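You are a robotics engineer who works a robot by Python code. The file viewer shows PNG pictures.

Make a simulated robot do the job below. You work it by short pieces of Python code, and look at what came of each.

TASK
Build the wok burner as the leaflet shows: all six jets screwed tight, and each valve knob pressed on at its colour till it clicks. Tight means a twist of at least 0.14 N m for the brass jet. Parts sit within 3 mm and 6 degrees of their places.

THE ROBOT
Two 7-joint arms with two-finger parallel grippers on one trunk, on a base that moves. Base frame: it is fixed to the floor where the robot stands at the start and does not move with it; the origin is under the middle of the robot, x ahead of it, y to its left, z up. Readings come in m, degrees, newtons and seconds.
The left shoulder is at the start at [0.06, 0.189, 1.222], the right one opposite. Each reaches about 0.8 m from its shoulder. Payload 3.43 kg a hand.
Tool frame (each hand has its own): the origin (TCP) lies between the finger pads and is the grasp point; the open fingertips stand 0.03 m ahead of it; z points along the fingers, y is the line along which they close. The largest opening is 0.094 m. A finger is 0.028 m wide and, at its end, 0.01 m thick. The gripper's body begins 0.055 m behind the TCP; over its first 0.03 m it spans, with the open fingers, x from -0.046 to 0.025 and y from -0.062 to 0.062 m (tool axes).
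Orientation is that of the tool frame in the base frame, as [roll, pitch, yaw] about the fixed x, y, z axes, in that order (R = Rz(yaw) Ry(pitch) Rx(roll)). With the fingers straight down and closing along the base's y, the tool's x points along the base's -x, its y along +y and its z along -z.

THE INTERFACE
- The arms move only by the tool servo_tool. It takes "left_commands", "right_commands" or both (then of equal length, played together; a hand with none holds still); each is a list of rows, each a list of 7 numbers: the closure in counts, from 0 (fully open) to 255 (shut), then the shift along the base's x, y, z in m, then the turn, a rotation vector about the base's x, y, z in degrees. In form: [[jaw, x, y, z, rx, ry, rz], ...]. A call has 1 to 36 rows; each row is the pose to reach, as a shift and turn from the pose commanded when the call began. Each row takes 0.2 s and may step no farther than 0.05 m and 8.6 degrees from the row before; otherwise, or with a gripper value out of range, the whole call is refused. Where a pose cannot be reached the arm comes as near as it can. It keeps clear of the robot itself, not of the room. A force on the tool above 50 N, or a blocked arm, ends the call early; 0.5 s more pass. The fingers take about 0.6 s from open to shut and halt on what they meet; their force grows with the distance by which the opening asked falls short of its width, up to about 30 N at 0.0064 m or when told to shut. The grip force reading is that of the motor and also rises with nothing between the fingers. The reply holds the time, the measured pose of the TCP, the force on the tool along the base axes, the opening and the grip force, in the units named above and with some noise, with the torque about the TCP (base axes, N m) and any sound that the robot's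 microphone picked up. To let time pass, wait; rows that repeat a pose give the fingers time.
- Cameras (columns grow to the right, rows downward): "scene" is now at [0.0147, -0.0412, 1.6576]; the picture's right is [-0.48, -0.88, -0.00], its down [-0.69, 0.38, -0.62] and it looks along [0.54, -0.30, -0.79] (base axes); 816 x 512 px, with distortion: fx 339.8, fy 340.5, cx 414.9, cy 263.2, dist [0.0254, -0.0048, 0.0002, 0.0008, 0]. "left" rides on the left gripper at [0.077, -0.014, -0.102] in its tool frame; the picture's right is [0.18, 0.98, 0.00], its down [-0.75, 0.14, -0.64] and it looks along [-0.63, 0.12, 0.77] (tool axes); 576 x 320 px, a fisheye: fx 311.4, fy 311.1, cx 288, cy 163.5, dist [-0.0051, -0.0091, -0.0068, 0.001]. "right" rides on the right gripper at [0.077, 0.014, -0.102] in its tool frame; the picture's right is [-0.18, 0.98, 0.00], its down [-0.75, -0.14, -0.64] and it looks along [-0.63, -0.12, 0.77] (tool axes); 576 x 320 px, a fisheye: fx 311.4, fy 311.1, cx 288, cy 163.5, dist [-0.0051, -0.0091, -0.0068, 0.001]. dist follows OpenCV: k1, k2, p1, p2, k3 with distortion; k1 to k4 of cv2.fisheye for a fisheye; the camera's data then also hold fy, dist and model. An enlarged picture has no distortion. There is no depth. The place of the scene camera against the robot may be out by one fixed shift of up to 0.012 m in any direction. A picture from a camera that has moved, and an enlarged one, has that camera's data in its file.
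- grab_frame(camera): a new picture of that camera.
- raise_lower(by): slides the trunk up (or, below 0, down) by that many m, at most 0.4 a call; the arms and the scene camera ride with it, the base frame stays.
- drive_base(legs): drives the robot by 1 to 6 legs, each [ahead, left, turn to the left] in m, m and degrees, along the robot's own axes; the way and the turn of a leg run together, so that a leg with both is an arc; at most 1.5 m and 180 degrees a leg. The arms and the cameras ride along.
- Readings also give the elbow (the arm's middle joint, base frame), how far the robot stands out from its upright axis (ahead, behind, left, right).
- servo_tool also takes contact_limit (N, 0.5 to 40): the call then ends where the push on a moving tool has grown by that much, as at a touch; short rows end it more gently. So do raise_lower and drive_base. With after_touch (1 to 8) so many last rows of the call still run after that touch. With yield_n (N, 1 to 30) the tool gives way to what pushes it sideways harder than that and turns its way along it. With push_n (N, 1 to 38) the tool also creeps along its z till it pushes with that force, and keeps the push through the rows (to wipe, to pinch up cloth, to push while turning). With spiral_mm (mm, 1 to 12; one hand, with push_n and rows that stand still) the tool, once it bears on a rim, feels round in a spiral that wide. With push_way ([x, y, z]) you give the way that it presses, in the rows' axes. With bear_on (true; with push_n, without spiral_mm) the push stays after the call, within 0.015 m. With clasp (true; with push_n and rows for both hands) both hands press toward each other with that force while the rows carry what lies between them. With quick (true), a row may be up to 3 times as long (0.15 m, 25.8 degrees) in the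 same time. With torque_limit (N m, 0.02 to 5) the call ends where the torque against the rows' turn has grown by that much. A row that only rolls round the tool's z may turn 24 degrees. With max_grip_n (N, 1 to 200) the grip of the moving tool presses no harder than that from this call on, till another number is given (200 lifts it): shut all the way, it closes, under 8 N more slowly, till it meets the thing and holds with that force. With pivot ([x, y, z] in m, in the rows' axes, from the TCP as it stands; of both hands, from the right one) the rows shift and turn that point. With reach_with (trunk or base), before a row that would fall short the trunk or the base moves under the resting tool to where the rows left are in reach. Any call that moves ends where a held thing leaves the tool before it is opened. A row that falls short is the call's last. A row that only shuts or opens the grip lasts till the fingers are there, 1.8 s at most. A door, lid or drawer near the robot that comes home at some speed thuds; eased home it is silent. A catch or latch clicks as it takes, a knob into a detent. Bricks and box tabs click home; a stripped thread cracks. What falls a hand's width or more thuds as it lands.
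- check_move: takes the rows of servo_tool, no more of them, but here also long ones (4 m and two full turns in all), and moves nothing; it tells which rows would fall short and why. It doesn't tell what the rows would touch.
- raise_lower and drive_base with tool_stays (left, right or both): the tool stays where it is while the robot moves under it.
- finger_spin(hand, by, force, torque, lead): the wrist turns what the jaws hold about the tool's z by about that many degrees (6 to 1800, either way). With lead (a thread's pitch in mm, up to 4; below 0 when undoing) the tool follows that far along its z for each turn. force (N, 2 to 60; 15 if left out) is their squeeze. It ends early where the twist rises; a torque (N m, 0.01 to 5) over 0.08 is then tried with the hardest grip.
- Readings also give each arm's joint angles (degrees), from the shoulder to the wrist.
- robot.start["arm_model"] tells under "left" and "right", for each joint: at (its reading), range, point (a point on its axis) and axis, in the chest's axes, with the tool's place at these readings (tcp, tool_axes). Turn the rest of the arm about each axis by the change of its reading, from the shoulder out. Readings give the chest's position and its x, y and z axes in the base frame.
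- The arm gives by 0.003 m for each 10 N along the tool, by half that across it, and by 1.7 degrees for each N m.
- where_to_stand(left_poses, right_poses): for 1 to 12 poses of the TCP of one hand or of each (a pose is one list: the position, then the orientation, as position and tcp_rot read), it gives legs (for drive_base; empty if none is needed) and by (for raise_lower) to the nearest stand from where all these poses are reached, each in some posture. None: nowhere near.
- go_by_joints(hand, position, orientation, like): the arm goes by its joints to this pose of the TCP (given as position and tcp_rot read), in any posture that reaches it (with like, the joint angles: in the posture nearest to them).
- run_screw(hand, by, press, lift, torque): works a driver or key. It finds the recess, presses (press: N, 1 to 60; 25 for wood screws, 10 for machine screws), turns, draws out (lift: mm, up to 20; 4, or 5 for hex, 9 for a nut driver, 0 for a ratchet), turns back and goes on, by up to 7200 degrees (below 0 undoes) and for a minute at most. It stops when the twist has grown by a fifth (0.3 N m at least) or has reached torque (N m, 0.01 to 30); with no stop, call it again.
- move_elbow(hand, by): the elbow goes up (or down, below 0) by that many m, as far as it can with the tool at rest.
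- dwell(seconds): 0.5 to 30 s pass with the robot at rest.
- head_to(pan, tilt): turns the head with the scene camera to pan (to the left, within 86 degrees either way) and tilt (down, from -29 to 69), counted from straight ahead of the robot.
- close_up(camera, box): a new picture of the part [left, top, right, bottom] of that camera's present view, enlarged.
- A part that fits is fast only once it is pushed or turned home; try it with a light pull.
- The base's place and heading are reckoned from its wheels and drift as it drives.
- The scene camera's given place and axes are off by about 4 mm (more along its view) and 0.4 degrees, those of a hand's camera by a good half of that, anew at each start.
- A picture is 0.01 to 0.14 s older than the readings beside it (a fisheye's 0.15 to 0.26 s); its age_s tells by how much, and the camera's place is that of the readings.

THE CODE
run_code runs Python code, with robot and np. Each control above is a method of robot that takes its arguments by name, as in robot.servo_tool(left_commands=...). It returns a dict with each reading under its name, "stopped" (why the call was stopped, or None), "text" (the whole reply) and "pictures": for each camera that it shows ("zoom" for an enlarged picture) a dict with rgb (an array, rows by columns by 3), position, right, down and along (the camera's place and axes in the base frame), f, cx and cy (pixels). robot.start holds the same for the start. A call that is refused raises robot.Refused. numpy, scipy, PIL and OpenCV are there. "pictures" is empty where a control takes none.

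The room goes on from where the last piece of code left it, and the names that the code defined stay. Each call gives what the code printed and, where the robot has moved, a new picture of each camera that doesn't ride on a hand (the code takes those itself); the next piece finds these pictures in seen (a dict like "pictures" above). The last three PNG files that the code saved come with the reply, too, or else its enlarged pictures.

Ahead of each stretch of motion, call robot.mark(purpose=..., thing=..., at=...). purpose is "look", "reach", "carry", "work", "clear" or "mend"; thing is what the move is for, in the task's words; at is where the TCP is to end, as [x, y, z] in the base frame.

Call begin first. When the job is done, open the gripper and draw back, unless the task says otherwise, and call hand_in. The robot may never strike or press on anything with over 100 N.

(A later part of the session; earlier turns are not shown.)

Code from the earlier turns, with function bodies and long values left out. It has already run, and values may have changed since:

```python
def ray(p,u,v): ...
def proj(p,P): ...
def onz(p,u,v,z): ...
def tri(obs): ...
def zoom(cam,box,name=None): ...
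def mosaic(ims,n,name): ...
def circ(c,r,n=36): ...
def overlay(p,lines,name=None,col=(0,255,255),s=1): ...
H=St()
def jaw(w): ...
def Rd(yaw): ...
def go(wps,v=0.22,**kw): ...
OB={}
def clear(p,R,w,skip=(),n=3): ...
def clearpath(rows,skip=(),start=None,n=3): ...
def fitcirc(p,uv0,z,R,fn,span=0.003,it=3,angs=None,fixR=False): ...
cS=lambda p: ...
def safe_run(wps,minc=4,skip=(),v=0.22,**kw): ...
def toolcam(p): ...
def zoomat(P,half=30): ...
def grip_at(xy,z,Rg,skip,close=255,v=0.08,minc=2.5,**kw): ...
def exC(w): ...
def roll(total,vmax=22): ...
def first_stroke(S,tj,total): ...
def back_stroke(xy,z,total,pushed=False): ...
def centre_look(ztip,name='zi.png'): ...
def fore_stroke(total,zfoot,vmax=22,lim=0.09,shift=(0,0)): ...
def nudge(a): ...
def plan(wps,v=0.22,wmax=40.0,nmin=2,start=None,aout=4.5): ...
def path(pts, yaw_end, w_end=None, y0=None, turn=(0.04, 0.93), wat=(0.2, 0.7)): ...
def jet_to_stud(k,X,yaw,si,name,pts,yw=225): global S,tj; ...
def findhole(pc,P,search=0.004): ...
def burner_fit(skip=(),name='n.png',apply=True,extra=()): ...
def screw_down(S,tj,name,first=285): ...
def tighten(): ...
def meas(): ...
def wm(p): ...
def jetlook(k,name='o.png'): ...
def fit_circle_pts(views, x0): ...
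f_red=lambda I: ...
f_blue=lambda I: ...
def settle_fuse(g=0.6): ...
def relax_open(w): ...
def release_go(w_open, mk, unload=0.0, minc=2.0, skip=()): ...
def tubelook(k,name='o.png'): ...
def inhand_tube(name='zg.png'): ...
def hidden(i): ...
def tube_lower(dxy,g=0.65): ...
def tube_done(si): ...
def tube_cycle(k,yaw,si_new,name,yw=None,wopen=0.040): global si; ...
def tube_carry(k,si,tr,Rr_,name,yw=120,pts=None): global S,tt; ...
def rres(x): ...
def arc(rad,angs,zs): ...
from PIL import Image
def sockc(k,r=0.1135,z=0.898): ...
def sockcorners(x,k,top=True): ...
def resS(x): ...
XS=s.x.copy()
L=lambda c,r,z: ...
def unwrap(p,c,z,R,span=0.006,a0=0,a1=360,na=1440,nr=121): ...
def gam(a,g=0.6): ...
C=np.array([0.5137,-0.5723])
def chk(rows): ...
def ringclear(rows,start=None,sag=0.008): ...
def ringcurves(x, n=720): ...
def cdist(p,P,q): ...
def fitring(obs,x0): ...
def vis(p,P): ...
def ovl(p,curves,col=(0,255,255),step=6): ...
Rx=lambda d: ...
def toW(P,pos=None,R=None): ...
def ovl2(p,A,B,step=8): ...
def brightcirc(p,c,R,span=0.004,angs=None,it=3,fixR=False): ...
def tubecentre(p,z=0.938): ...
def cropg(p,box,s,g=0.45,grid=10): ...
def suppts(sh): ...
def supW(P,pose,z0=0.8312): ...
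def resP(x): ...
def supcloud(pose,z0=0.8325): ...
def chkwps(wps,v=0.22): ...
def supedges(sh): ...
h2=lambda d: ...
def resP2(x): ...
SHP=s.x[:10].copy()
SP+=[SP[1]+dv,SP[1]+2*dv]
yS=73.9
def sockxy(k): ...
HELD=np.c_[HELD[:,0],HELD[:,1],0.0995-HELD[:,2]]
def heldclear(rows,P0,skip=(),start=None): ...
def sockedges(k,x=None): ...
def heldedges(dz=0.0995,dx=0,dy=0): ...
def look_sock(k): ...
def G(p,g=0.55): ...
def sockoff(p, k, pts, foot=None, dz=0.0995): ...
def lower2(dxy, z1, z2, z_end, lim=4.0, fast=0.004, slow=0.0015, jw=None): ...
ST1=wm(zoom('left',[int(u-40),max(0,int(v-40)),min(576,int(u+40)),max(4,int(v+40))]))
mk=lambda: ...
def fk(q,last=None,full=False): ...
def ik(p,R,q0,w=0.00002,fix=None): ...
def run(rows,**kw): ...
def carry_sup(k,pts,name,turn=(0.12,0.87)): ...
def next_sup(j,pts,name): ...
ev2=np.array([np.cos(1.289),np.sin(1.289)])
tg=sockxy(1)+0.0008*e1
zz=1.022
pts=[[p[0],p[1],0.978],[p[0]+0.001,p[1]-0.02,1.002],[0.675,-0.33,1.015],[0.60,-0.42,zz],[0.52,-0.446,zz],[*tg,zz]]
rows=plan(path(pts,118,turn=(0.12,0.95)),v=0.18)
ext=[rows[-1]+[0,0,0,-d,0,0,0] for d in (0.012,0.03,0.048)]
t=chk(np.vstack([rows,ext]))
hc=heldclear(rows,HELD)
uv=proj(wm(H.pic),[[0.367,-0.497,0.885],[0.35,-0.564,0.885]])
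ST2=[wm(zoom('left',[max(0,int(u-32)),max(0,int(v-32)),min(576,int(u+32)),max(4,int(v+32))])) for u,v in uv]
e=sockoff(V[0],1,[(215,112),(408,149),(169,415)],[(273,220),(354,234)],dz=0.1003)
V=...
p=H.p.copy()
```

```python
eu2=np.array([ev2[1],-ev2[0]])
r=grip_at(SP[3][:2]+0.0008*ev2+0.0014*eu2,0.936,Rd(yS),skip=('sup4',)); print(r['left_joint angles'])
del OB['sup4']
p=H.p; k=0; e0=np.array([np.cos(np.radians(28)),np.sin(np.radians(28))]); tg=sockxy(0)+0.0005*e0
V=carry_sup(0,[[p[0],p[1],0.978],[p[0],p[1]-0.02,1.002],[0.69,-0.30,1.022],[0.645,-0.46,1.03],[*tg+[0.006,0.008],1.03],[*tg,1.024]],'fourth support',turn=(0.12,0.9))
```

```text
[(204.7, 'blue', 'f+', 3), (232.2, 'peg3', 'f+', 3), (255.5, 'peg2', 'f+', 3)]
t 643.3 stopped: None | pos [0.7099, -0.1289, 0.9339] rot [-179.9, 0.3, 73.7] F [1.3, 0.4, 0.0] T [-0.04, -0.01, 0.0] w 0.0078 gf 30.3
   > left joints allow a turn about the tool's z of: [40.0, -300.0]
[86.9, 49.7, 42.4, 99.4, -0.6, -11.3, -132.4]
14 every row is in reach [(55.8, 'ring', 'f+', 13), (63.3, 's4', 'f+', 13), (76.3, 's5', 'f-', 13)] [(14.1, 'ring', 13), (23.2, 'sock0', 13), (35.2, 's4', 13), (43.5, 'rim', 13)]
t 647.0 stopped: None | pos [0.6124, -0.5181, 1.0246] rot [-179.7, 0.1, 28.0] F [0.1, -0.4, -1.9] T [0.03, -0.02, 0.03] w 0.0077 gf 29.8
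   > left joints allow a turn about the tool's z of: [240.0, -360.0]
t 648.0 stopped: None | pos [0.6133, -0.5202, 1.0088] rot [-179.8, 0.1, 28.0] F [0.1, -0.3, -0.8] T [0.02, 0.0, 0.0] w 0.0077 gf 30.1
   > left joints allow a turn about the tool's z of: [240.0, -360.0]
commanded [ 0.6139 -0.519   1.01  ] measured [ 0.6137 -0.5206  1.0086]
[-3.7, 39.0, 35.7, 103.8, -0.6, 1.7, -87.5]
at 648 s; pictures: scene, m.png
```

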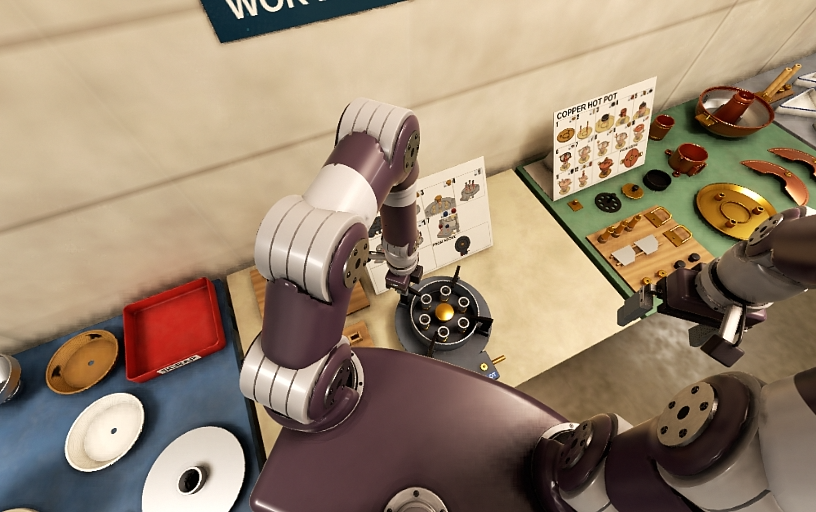

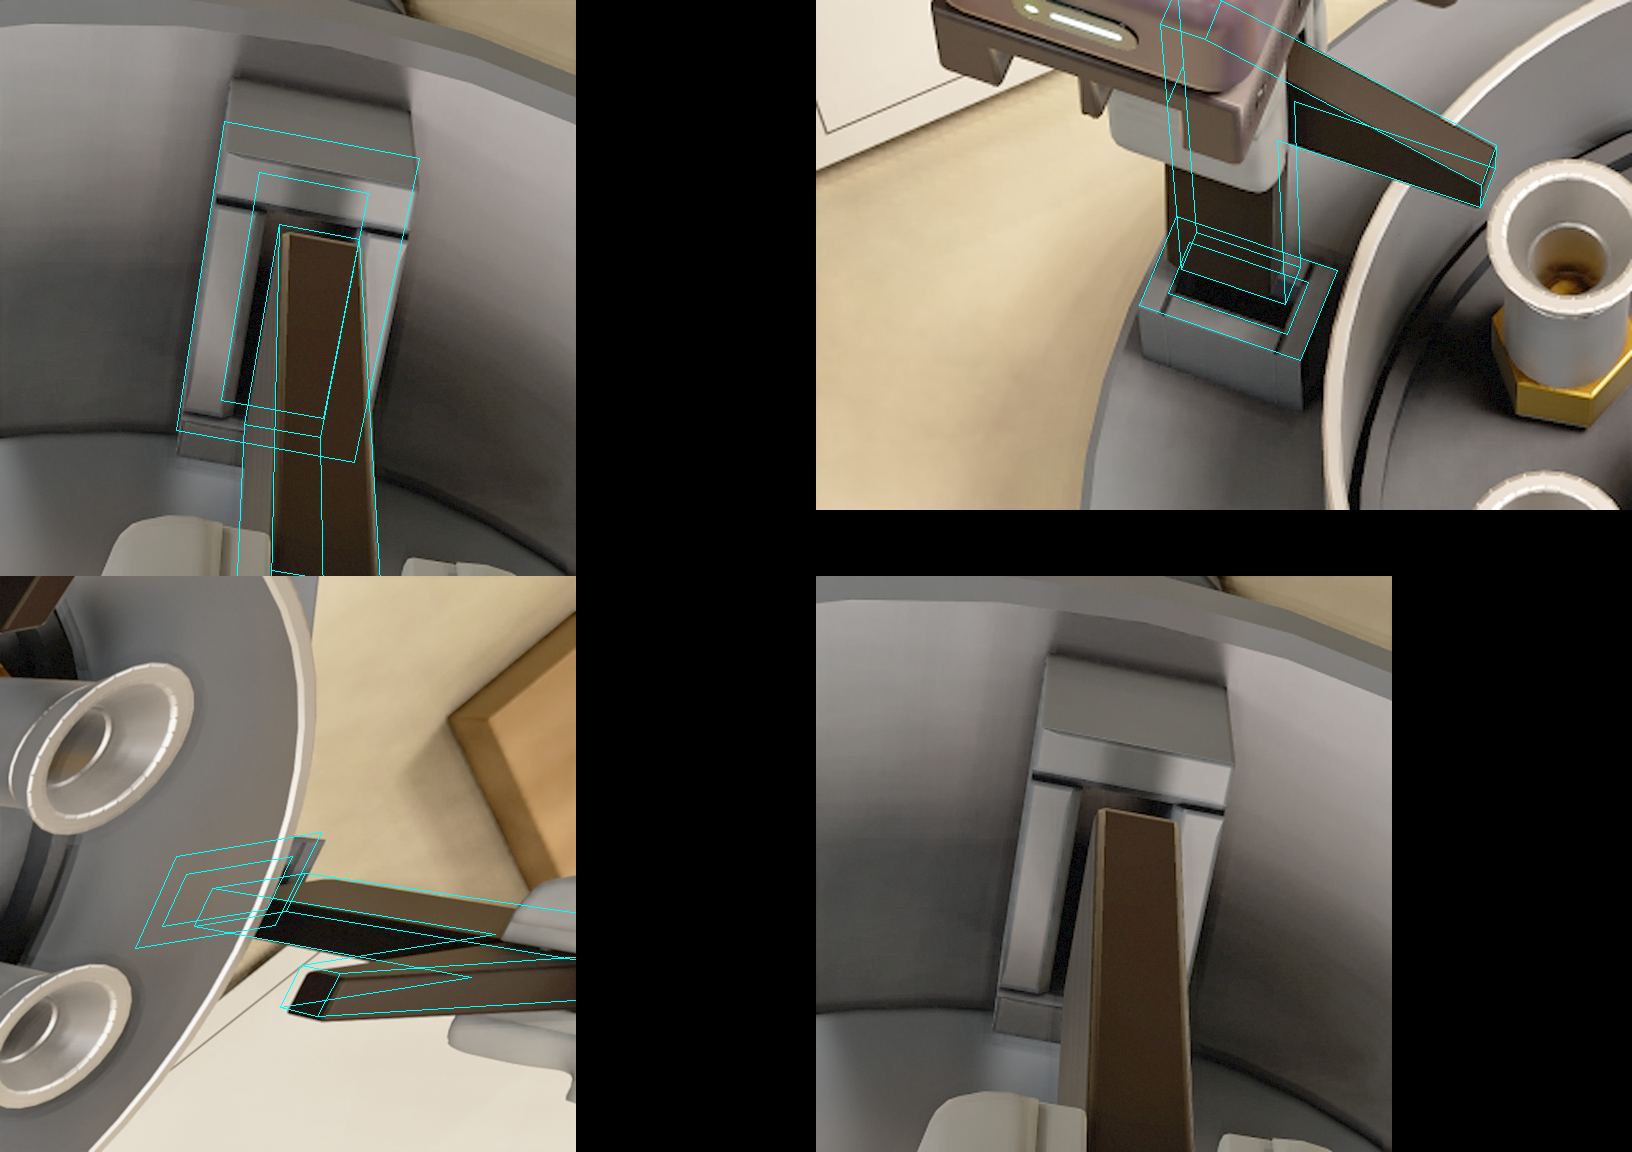

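```python
e=sockoff(V[0],0,[(225,151),(419,189),(177,456)],[(282,233),(363,246)],dz=0.0982)
if np.linalg.norm(e[:2])<0.004:
    r=lower2(e[:2]*0.95,1.0040,0.9975,0.974); meas()
    V=look_sock(0)
    mosaic([Image.fromarray(gam(p['rgb'],0.6)) for p in V[:2]],2,'m.png')
```

```text
socket [ 0.6113 -0.5209  0.9021] turn -0.16 res 0.2 foot [ 0.6135 -0.5206  0.9104] socket-foot mm [-2.1 -0.4 -8.4] tool [-2.  -0.6  8.4]
t 651.3 stopped: stopped in row 14 (left hand): the force on the tool changed by as much as was asked; the commanded pose now lies on the row's line, as far along as the tool got | pos [0.6115, -0.5206, 0.9809] rot [-179.8, 0.0, 28.0] F [-0.1, -1.1, -1.3] T [-0.12, 0.0, -0.02] w 0.0077 gf 30.1
   > left joints allow a turn about the tool's z of: [240.0, -360.0]
   > stopped in row 14 (left hand): the force on the tool changed by as much as was asked; the commanded pose now lies on the row's line, as far along as the tool got
commanded [ 0.6119 -0.5193  0.9809] measured [ 0.6113 -0.5208  0.981 ]
at 651 s; pictures: scene, m.png
```

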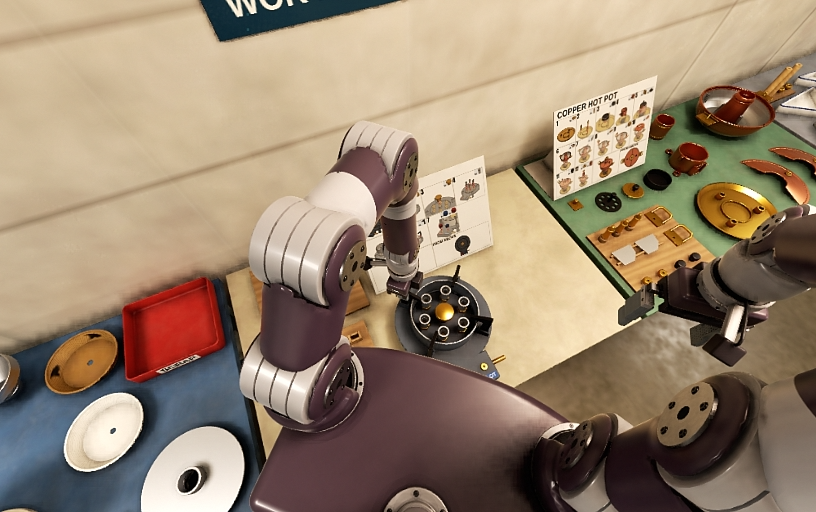

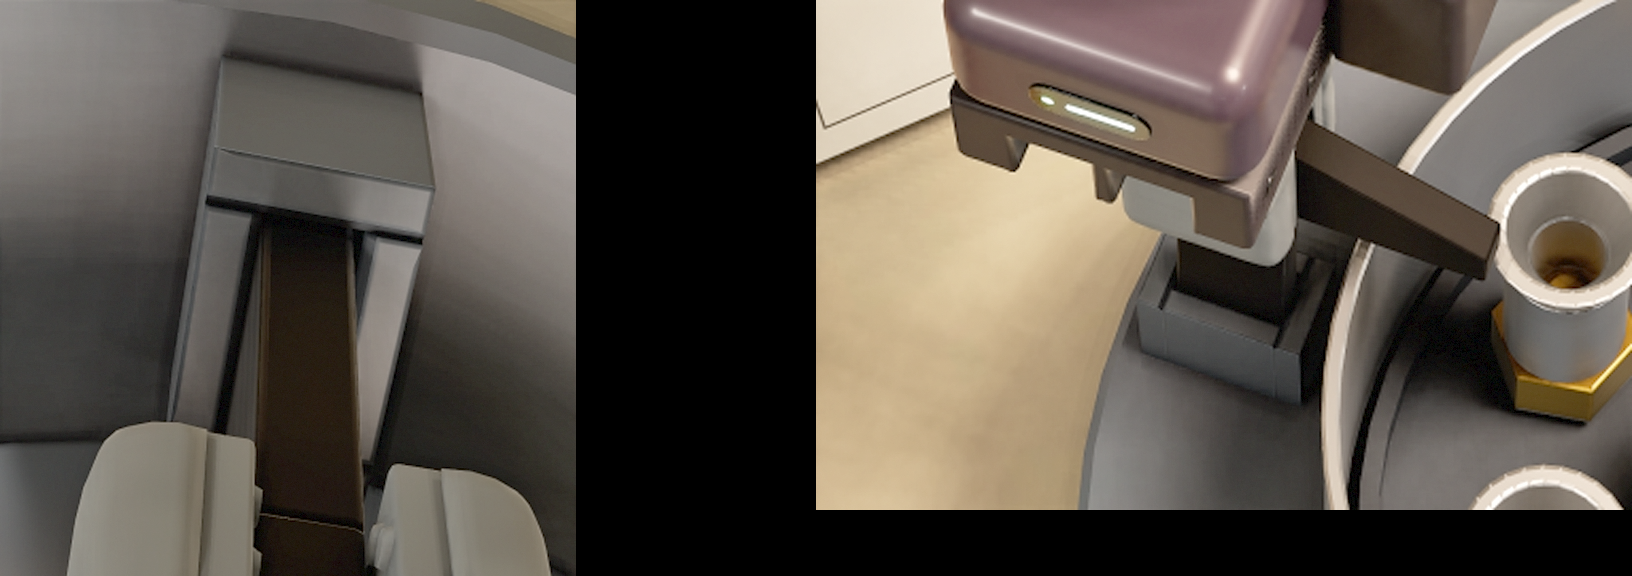

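```python
OB['set0']=supcloud([*sockxy(0),np.radians(28)],0.881)
X,er=tri([(ST1,345,381),(ST2[1],295,285)]); print('pilot tip',X,er)
X2,er=tri([(ST1,315,347),(ST2[1],336,256)]); print('pilot collar',X2,er)
print('main tip',onz(ST2[0],304,198,X[2]),onz(ST2[0],342,175,X2[2]))
ps=cS(robot.grab_frame(camera='scene')['pictures']['scene']); u,v=proj(ps,X)[0]
def scz(u,v,h=16): 
    b_=cS(zoom('scene',[int(u-h),int(v-h*0.625),int(u+h),int(v+h*0.625)])); b_['position']=b_['position']-np.r_[XS[8:10],0]; return b_
SPI=scz(u,v)
RST=zoom('right',[400,0,480,10])
print(proj(wm(H.pic),[[0.843,-0.331,0.85],[0.898,-0.356,0.85]]))
mosaic([Image.fromarray(SPI['rgb']),Image.fromarray(RST['rgb']),Image.fromarray(H.pic['rgb'])],2,'m.png')
```

```text
pilot tip [ 0.3479 -0.5559  0.8946] [0.0002862500096054128, 0.00028625000960542707]
pilot collar [ 0.3478 -0.5557  0.8839] [0.00046980484269773656, 0.000469804842697755]
main tip [ 0.3679 -0.4914  0.8946] [ 0.3679 -0.4912  0.8839]
[[ 281.5613 -246.1571]
 [ 347.6552 -250.0719]]
at 651 s; pictures: m.png
```

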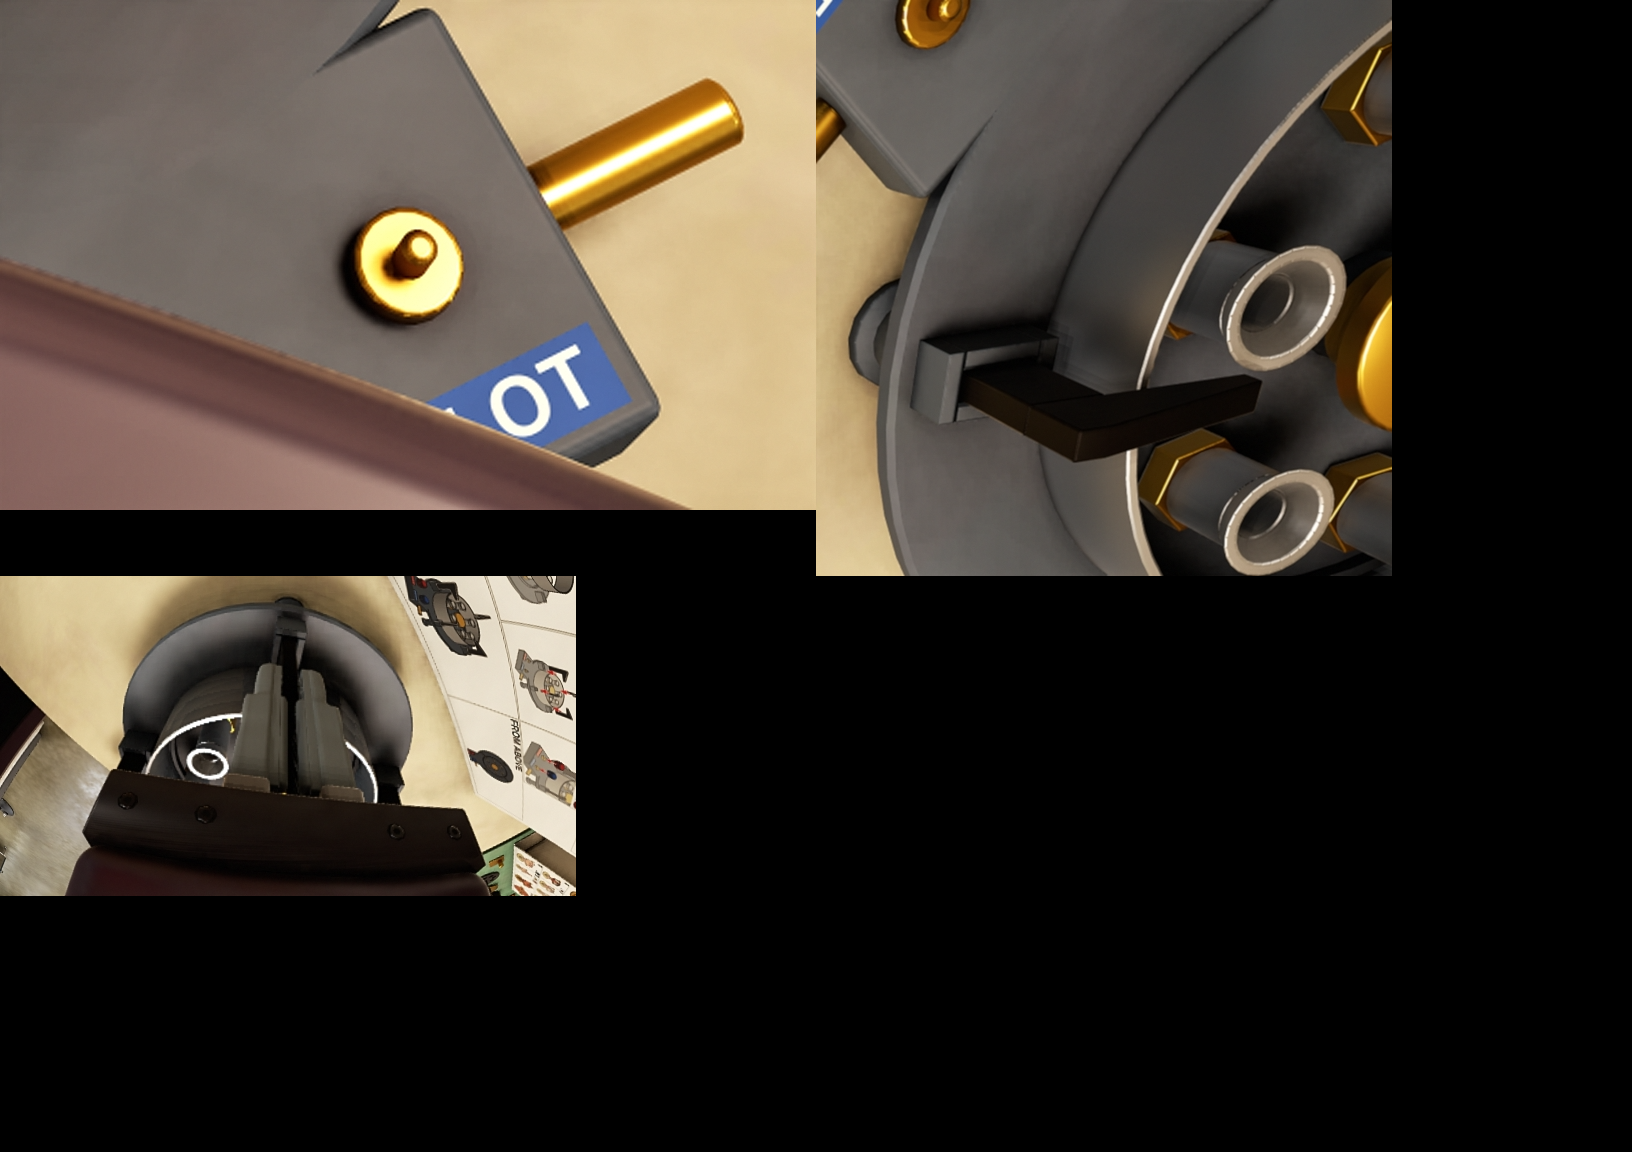

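```python
print(onz(SPI,422,247,0.8946),onz(SPI,410,263,0.8839))
print(tri([(ST1,345,381),(ST2[1],295,285),(SPI,422,247)]))
# in the burner's own axes
ab=XS[2]+np.radians(135); eb=np.array([np.cos(ab),np.sin(ab)]); nb=np.array([-eb[1],eb[0]])
for P in ([0.3479,-0.5559],[0.3679,-0.4914],onz(SPI,422,247,0.8946)[:2]): print((np.array(P)-C)@eb,(np.array(P)-C)@nb)
KB=np.array([0.843,-0.331]); KR=np.array([0.898,-0.356])
STP=C+0.1630*eb+0.034*nb; STM=C+0.1630*eb-0.034*nb; print(STP,STM)
for y in range(-60,260,30):
    f=lambda P,z,w,sk:clear(np.r_[P,z],Rd(y),w,skip=sk,n=1)[0]
    print(y,'pick blue',f(KB,0.864,0.048,('blue',)),'red',f(KR,0.864,0.048,('red','blue')),'| pilot',f(STP,0.917,0.042,()),'main',f(STM,0.917,0.042,()))
```

```text
[ 0.3486 -0.5576  0.8946] [ 0.3487 -0.5575  0.8839]
(array([ 0.3482, -0.5565,  0.8952]), [0.0005840469200920865, 0.0007530443861101162, 0.000993988936255036])
0.16336114834820492 0.03273736718729542
0.16307051372236545 -0.03479163052120206
0.1621702493711708 0.03412530382556887
[ 0.3479 -0.5572] [ 0.3677 -0.4922]
-60 pick blue (np.float64(19.0), 'red', 'f-') red (np.float64(2.5), 'peg2', 'f-') | pilot (np.float64(23.0), 'set2', 'cam') main (np.float64(36.9), 'set1', 'body')
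-30 pick blue (np.float64(33.4), 'red', 'f-') red (np.float64(0.0), 'peg0', 'f+') | pilot (np.float64(29.9), 'set2', 'cam') main (np.float64(33.0), 'set1', 'cam')
0 pick blue (np.float64(25.2), 'red', 'f+') red (np.float64(0.0), 'peg0', 'f+') | pilot (np.float64(36.3), 'set2', 'body') main (np.float64(23.0), 'set1', 'cam')
30 pick blue (np.float64(10.1), 'red', 'f+') red (np.float64(6.6), 'peg0', 'f+') | pilot (np.float64(36.8), 'set1', 'cam') main (np.float64(27.4), 'set1', 'cam')
60 pick blue (np.float64(10.1), 'red', 'f+') red (np.float64(20.6), 'peg0', 'f+') | pilot (np.float64(34.3), 'set2', 'body') main (np.float64(39.2), 'set1', 'body')
90 pick blue (np.float64(7.7), 'red', 'f+') red (np.float64(16.6), 'peg2', 'f+') | pilot (np.float64(35.5), 'set2', 'motor') main (np.float64(35.8), 'set1', 'body')
120 pick blue (np.float64(19.0), 'red', 'f+') red (np.float64(2.5), 'peg2', 'f+') | pilot (np.float64(38.6), 'ring', 'F+') main (np.float64(36.9), 'set1', 'body')
150 pick blue (np.float64(33.4), 'red', 'f+') red (np.float64(0.0), 'peg0', 'f-') | pilot (np.float64(37.9), 'set2', 'motor') main (np.float64(37.9), 'set1', 'motor')
180 pick blue (np.float64(25.2), 'red', 'f-') red (np.float64(0.0), 'peg0', 'f-') | pilot (np.float64(36.3), 'set2', 'body') main (np.float64(39.6), 'ring', 'motor')
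210 pick blue (np.float64(10.1), 'red', 'f-') red (np.float64(6.6), 'peg0', 'f-') | pilot (np.float64(38.3), 'set2', 'body') main (np.float64(37.8), 'ring', 'F-')
240 pick blue (np.float64(10.1), 'red', 'f-') red (np.float64(20.6), 'peg0', 'f-') | pilot (np.float64(34.3), 'set2', 'body') main (np.float64(36.8), 'set1', 'motor')
at 651 s; pictures: none, as the robot has not moved
```

```python
STP=np.array([0.3482,-0.5570]); STM=np.array([0.3680,-0.4922]); ZTIP=0.895; ZCOL=0.884
p=H.p.copy(); YK=62
pts=[[p[0],p[1],1.014],[p[0]+0.012,p[1]+0.016,1.028],[0.72,-0.40,1.01],[0.85,-0.35,0.965],[*KR+[-0.006,0.001],0.93],[*KR,0.90]]
def mk():
    w=path(pts,YK,0.048,turn=(0.1,0.8),wat=(0.15,0.7)); return w
j0=H.j; H.j=jaw(0.024); rows=plan(mk()); H.j=j0
t=chk(np.vstack([rows]+[rows[-1]+[0,0,0,-d,0,0,0] for d in (0.007,0.02,0.037)])); print(len(rows),t)
if t.startswith('every'):
    robot.mark(purpose='reach',thing='red knob',at=[*map(float,KR),0.864])
    r=release_go(0.024,mk,minc=3)
    if r is not None:
        print(r['left_joint angles']); meas()
        K1=wm(zoomat(np.r_[KR,0.845],45)); K2=wm(zoomat(np.r_[KB,0.845],45))
        ZS=cS(zoom('scene',[390,255,500,365])); ZS['position']=ZS['position']-np.r_[XS[8:10],0]
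        mosaic([overlay(G(K1,0.7),[circ([*KR,0.8505],0.016),circ([*KR,0.8312],0.016)]),overlay(G(K2,0.7),[circ([*KB,0.8505],0.016),circ([*KB,0.8312],0.016)]),overlay(G(ZS),[supW(e,[*sockxy(i),XS[2]+i*np.pi/2],0.881) for e in supedges(SHP) for i in range(4)]),Image.fromarray(H.pic['rgb'])],2,'m.png')
```

```text
13 every row is in reach
13 [(7.3, 'set0', 'f+', 1), (18.5, 'ring', 'f+', 0), (18.8, 'red', 'f-', 12), (20.1, 'blue', 'f-', 12)]
t 654.9 stopped: None | pos [0.8984, -0.3568, 0.8999] rot [-179.8, 0.1, 62.1] F [0.7, -0.1, 0.6] T [-0.01, 0.02, 0.0] w 0.0474 gf 0.0
   > left joints allow a turn about the tool's z of: [60.0, -270.0]
[45.4, 67.1, 36.9, 52.2, 0.2, 23.9, -103.5]
commanded [ 0.898 -0.356  0.9  ] measured [ 0.8983 -0.3569  0.8998]
at 655 s; pictures: scene, m.png
```

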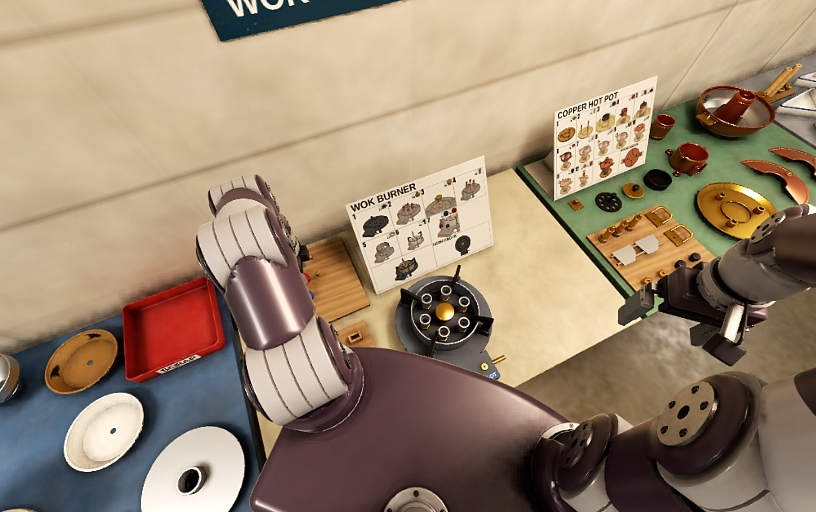

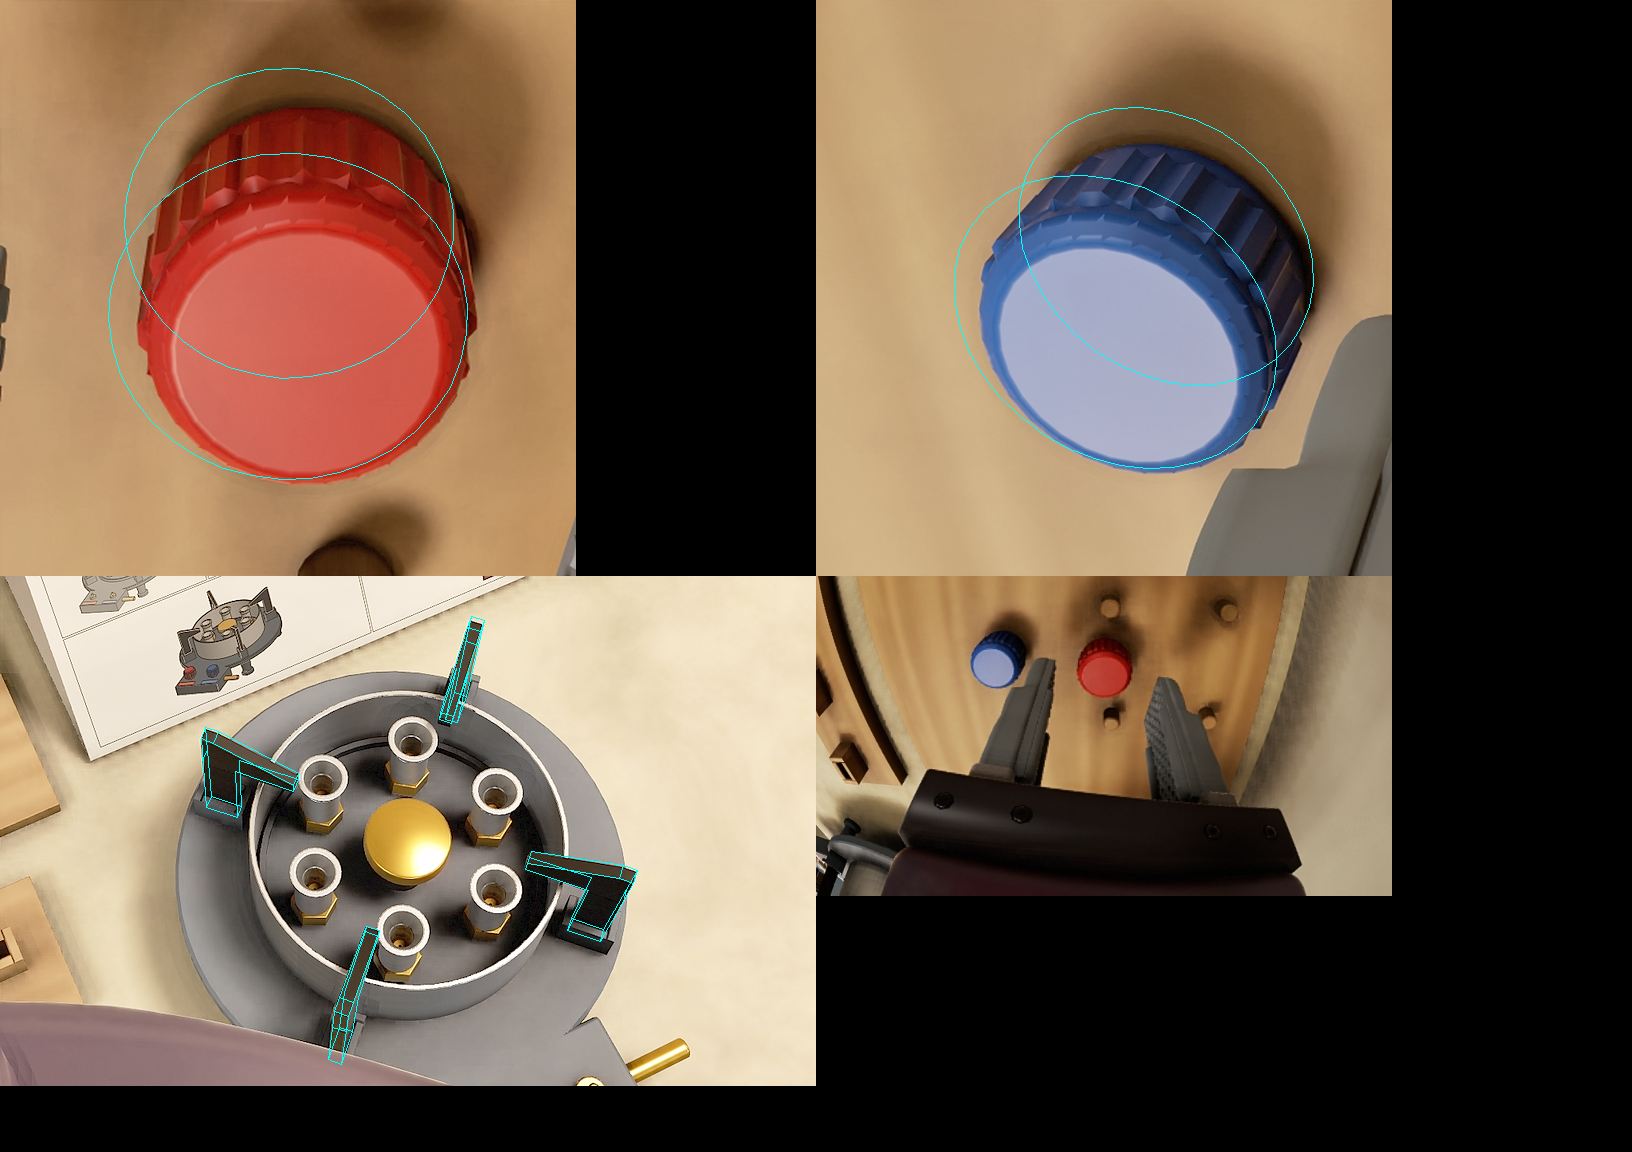

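```python
f_g=lambda I:I[...,1]
for z in (0.850,0.852,0.854):
    c,R_,m,n=fitcirc(K1,(309,353),z,0.0122,f_g,span=0.0012); cb,Rb,mb,nb_=fitcirc(K2,(303,356),z,0.0122,lambda I:I[...,0],span=0.0012)
    bot=[np.linalg.norm(onz(K1,*uv,0.8312)[:2]-c[:2]) for uv in((310,107),(230,132),(400,133))]
    botb=[np.linalg.norm(onz(K2,*uv,0.8312)[:2]-cb[:2]) for uv in((335,143),(420,180),(470,235))]
    def side(p,uv,c):
        o,d=ray(p,*uv); n_=np.array([-d[1],d[0]])/np.linalg.norm(d[:2]); return abs((c[:2]-o[:2])@n_)
    print(z,np.round(c,4),round(R_,4),m,n,'bottom',np.round(bot,4),'side',np.round([side(K1,uv,c) for uv in((138,330),(477,320),(148,240))],4),'| blue',np.round(cb,4),round(Rb,4),np.round(botb,4))
```

```text
0.85 [ 0.8984 -0.3597  0.85  ] 0.0121 3.105581194037289e-05 72 bottom [0.0158 0.0152 0.0161] side [0.0152 0.0158 0.0155] | blue [ 0.8412 -0.334   0.85  ] 0.012 [0.0158 0.0155 0.0154]
0.852 [ 0.8987 -0.3587  0.852 ] 0.0119 3.130764794471476e-05 72 bottom [0.0147 0.0142 0.0152] side [0.015  0.0156 0.0153] | blue [ 0.8423 -0.3333  0.852 ] 0.0118 [0.0148 0.0142 0.0143]
0.854 [ 0.899  -0.3577  0.854 ] 0.0118 3.116358613059443e-05 72 bottom [0.0137 0.0133 0.0143] side [0.0148 0.0154 0.0151] | blue [ 0.8434 -0.3326  0.854 ] 0.0117 [0.0138 0.0129 0.0132]
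at 655 s; pictures: none, as the robot has not moved
```

```python
KR=np.array([0.8985,-0.3594]); KB=np.array([0.8415,-0.3338])
OB['blue']=OB['blue']+np.r_[KB-[0.843,-0.331],0]
r=grip_at(KR+[-0.0001,0.0004],0.8645,Rd(YK),skip=('red',)); meas(); print(r['left_joint angles'])
del OB['red']
KG=zoomat(np.r_[KR,0.845],50); KGw=wm(KG); KGt=toolcam(KG)
c,R_,m,n=fitcirc(KGw,tuple(proj(KGw,np.r_[KR,0.8505])[0]),0.8505,0.012,f_g,span=0.002); print(c,R_,m,n,'in tool',H.mR.T@(c-H.mp))
overlay(G(KGw,0.7),[circ(c,R_),circ([*c[:2],0.8312],0.0155)],'m.png')
HK=np.vstack([circ([0,0,z],0.0155,24) for z in (0.014,0.024,0.0335)])
p=H.p
ptsK=[[p[0],p[1],0.90],[p[0]-0.03,p[1]+0.004,0.95],[0.72,-0.40,1.02],[0.55,-0.51,1.035],[0.42,-0.51,1.03],[*STM+[0.006,-0.002],1.005],[*STM,0.985]]
rows=plan(path(ptsK,YK)); ext=[rows[-1]+[0,0,0,-d,0,0,0] for d in (0.014,0.04,0.07)]
print(len(rows),chk(np.vstack([rows,ext])),clearpath(rows),heldclear(rows,HK))
```

```text
[(12.4, 'blue', 'F-', 3), (20.3, 'peg0', 'f+', 2), (27.3, 'peg2', 'f-', 2)]
t 657.3 stopped: None | pos [0.8991, -0.3588, 0.8635] rot [179.9, 0.2, 62.1] F [0.2, 0.1, -1.3] T [0.0, 0.0, 0.02] w 0.0281 gf 29.9
   > left joints allow a turn about the tool's z of: [70.0, -270.0]
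commanded [ 0.8984 -0.359   0.8645] measured [ 0.8991 -0.359   0.8637]
[45.2, 75.5, 34.2, 46.4, 0.8, 23.8, -103.8]
[ 0.8987 -0.3604  0.8505] 0.012105921214099742 4.17829191197306e-05 60 in tool [-0.0014  0.0003  0.0132]
19 every row is in reach [(16.1, 'peg0', 'f+', 0), (20.5, 'peg2', 'f-', 0), (27.1, 'set0', 'f+', 10)] [(16.1, 'peg0', 0), (19.5, 'peg2', 0), (24.0, 'set0', 10), (28.2, 'set1', 14)]
at 657 s; pictures: scene, m.png
```

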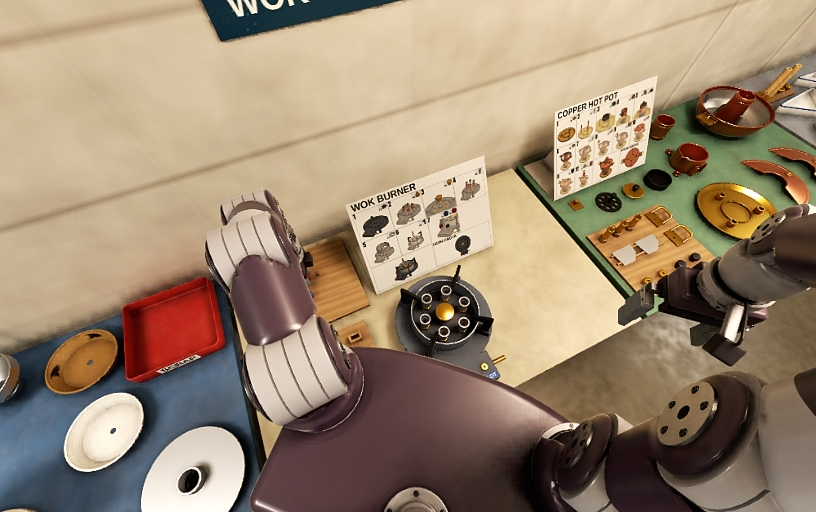

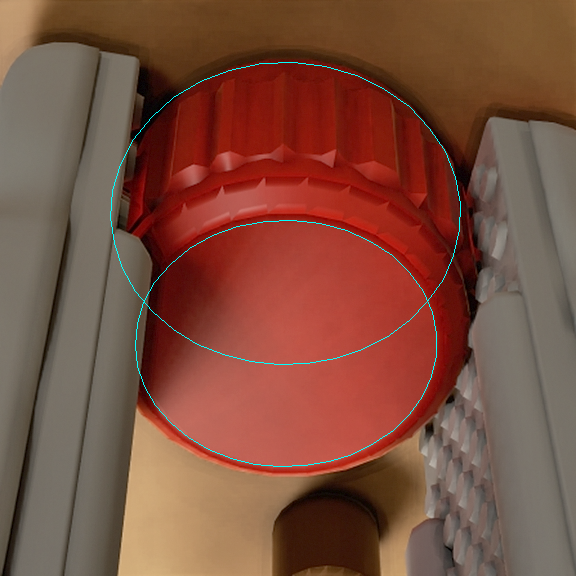

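```python
KT=np.array([-0.0011,0.0003,0.0325])
tgt=STM-(Rd(YK)@KT)[:2]
ptsK=[[p[0],p[1],0.90],[p[0]-0.03,p[1]+0.004,0.95],[0.72,-0.40,1.02],[0.55,-0.51,1.035],[0.42,-0.51,1.03],[*tgt+[0.006,-0.002],1.005],[*tgt,0.982]]
robot.mark(purpose='carry',thing='red knob',at=[*map(float,tgt),0.917])
r=safe_run(path(ptsK,YK),minc=8)
r=go([(H.p+[0,0,-0.006],H.R,H.j),(H.p+[0,0,-0.012],H.R,H.j)],v=0.04); meas(); print(r['left_joint angles'])
def rzoom(P,h=20):
    pr=robot.grab_frame(camera='right')['pictures']['right']; u,v=proj(pr,P)[0]
    if v-h>=0: return zoom('right',[int(u-h),int(v-h),int(u+h),int(v+h)])
    hh=int(max(h,-v+h)); return zoom('right',[int(u-hh),0,int(u+hh),2])
M1=wm(zoomat(np.r_[STM,0.895],40)); M2=rzoom(np.r_[STM,0.90])
def stemlines(S): return [circ([*S,ZTIP],0.0025),circ([*S,ZCOL],0.011),circ([*S,ZCOL],0.0035)]
def knoblines(): return [toW(circ([KT[0],KT[1],KT[2]],0.0155)),toW(circ([KT[0],KT[1],KT[2]-0.0195],0.012))]
mosaic([overlay(G(p_,0.8),stemlines(STM)+stemlines(STP)+knoblines()) for p_ in (M1,M2)]+[Image.fromarray(H.pic['rgb'])],2,'m.png')
```

```text
19 [(16.1, 'peg0', 'f+', 0), (20.5, 'peg2', 'f-', 0), (27.3, 'set0', 'f+', 10), (31.1, 'set1', 'f-', 14)]
t 661.6 stopped: None | pos [0.3677, -0.4924, 0.9845] rot [-179.8, 0.0, 62.1] F [-1.4, -0.6, 0.8] T [0.02, -0.01, 0.0] w 0.0281 gf 29.6
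   > left joints allow a turn about the tool's z of: [330.0, -340.0]
t 663.3 stopped: None | pos [0.368, -0.4918, 0.9708] rot [-179.8, 0.0, 62.1] F [0.5, 0.4, 0.6] T [0.02, -0.01, 0.0] w 0.0281 gf 29.9
   > left joints allow a turn about the tool's z of: [330.0, -340.0]
commanded [ 0.3683 -0.4911  0.97  ] measured [ 0.3688 -0.4923  0.9711]
[-54.0, 21.7, 74.2, 79.8, 2.4, 4.2, -6.2]
at 663 s; pictures: scene, m.png
```

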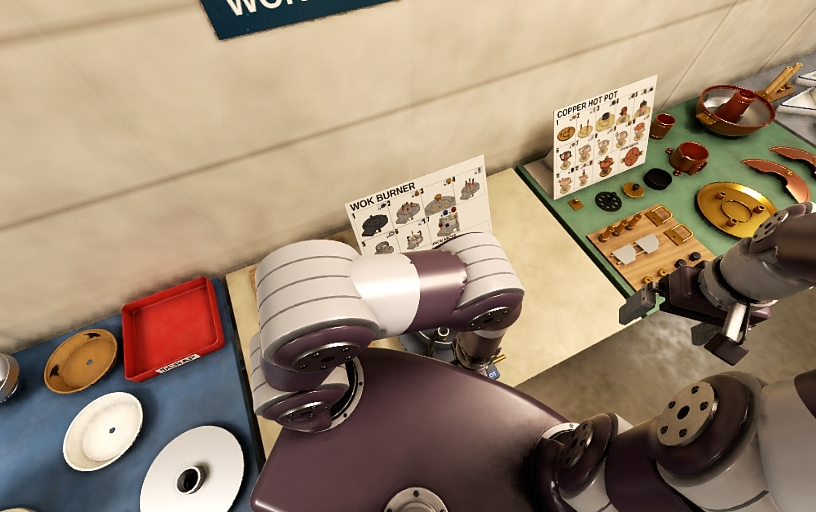

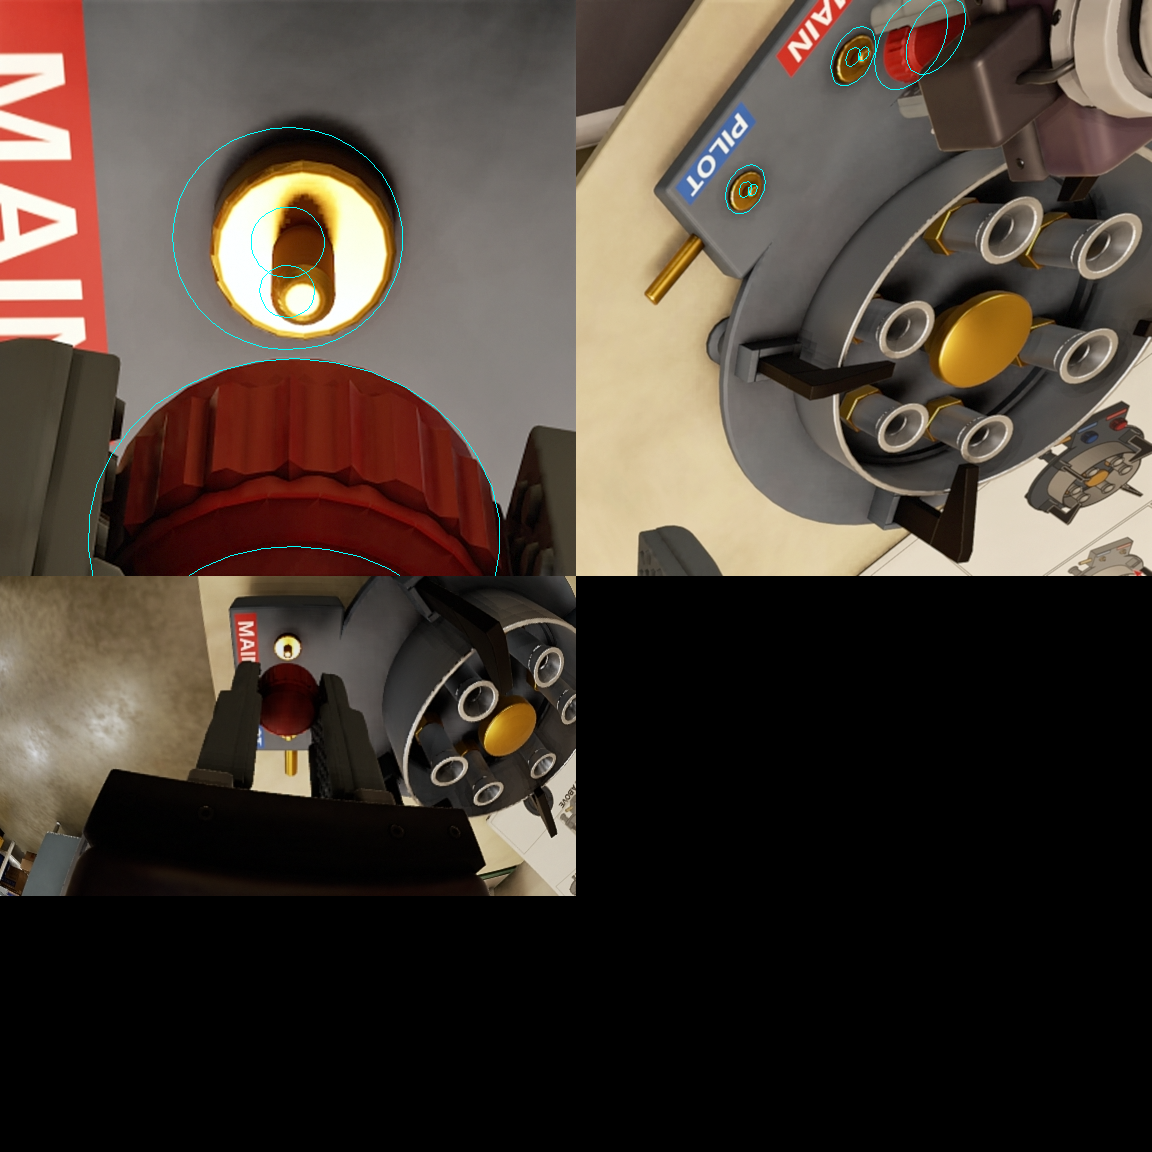

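```python
tip=onz(M1,301,299,ZTIP); col=onz(M1,303,251,ZCOL); kn=toW(KT[None])[0]
print(tip,col,kn,'stem-knob',np.round((tip-kn)*1000,1),np.round((col-kn)*1000,1),'cmd-meas',np.round((H.p-H.mp)*1000,1))
cc=fitcirc(M1,(303,251),ZCOL,0.0082,lambda I:I[...,1],span=0.0012); print(cc)
LM1=wm(zoom('left',[220,20,330,100])); LM1c=(tip+col)/2
e=((tip+col)/2-kn)[:2]
# the hand stands off its aim now; part of that goes in the next move
d=e-0.4*(H.p-H.mp)[:2]; print(d)
zt=ZTIP+0.006+KT[2]
rows=plan([(np.r_[H.p[:2]+d,H.p[2]-0.016],H.R,H.j),(np.r_[H.p[:2]+d,zt],H.R,H.j)],v=0.05)
t=chk(np.vstack([rows]+[rows[-1]+[0,0,0,-dd_,0,0,0] for dd_ in (0.006,0.012,0.02)])); print(len(rows),t)
if t.startswith('every') and np.linalg.norm(d)<0.004:
    r=run(rows); meas(); print(r['left_joint angles'])
    LM2=wm(zoom('left',[210,20,340,130])); M2=rzoom(np.r_[STM,0.90])
    mosaic([overlay(G(LM1,0.8),stemlines(LM1c[:2])),overlay(G(LM2,0.8),stemlines(LM1c[:2])+knoblines()),overlay(G(M2,0.8),stemlines(STM)+knoblines())],2,'m.png')
```

```text
[ 0.369  -0.4932  0.895 ] [ 0.3691 -0.4934  0.884 ] [ 0.3684 -0.4933  0.9386] stem-knob [  0.6   0.1 -43.6] [  0.7  -0.1 -54.6] cmd-meas [-0.5  1.2 -1.1]
(array([ 0.3687, -0.4939,  0.884 ]), np.float64(0.008150552521091307), 9.93572480894548e-05, 72)
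[ 0.0009 -0.0005]
6 every row is in reach
t 664.8 stopped: None | pos [0.3688, -0.4921, 0.9326] rot [-179.8, 0.0, 62.1] F [0.6, 0.7, 0.6] T [0.02, 0.03, 0.0] w 0.0281 gf 29.9
   > left joints allow a turn about the tool's z of: [330.0, -340.0]
commanded [ 0.3691 -0.4916  0.9335] measured [ 0.3685 -0.4926  0.9334]
[-54.0, 28.6, 79.0, 68.9, 2.7, 3.4, -6.5]
at 665 s; pictures: scene, m.png
```

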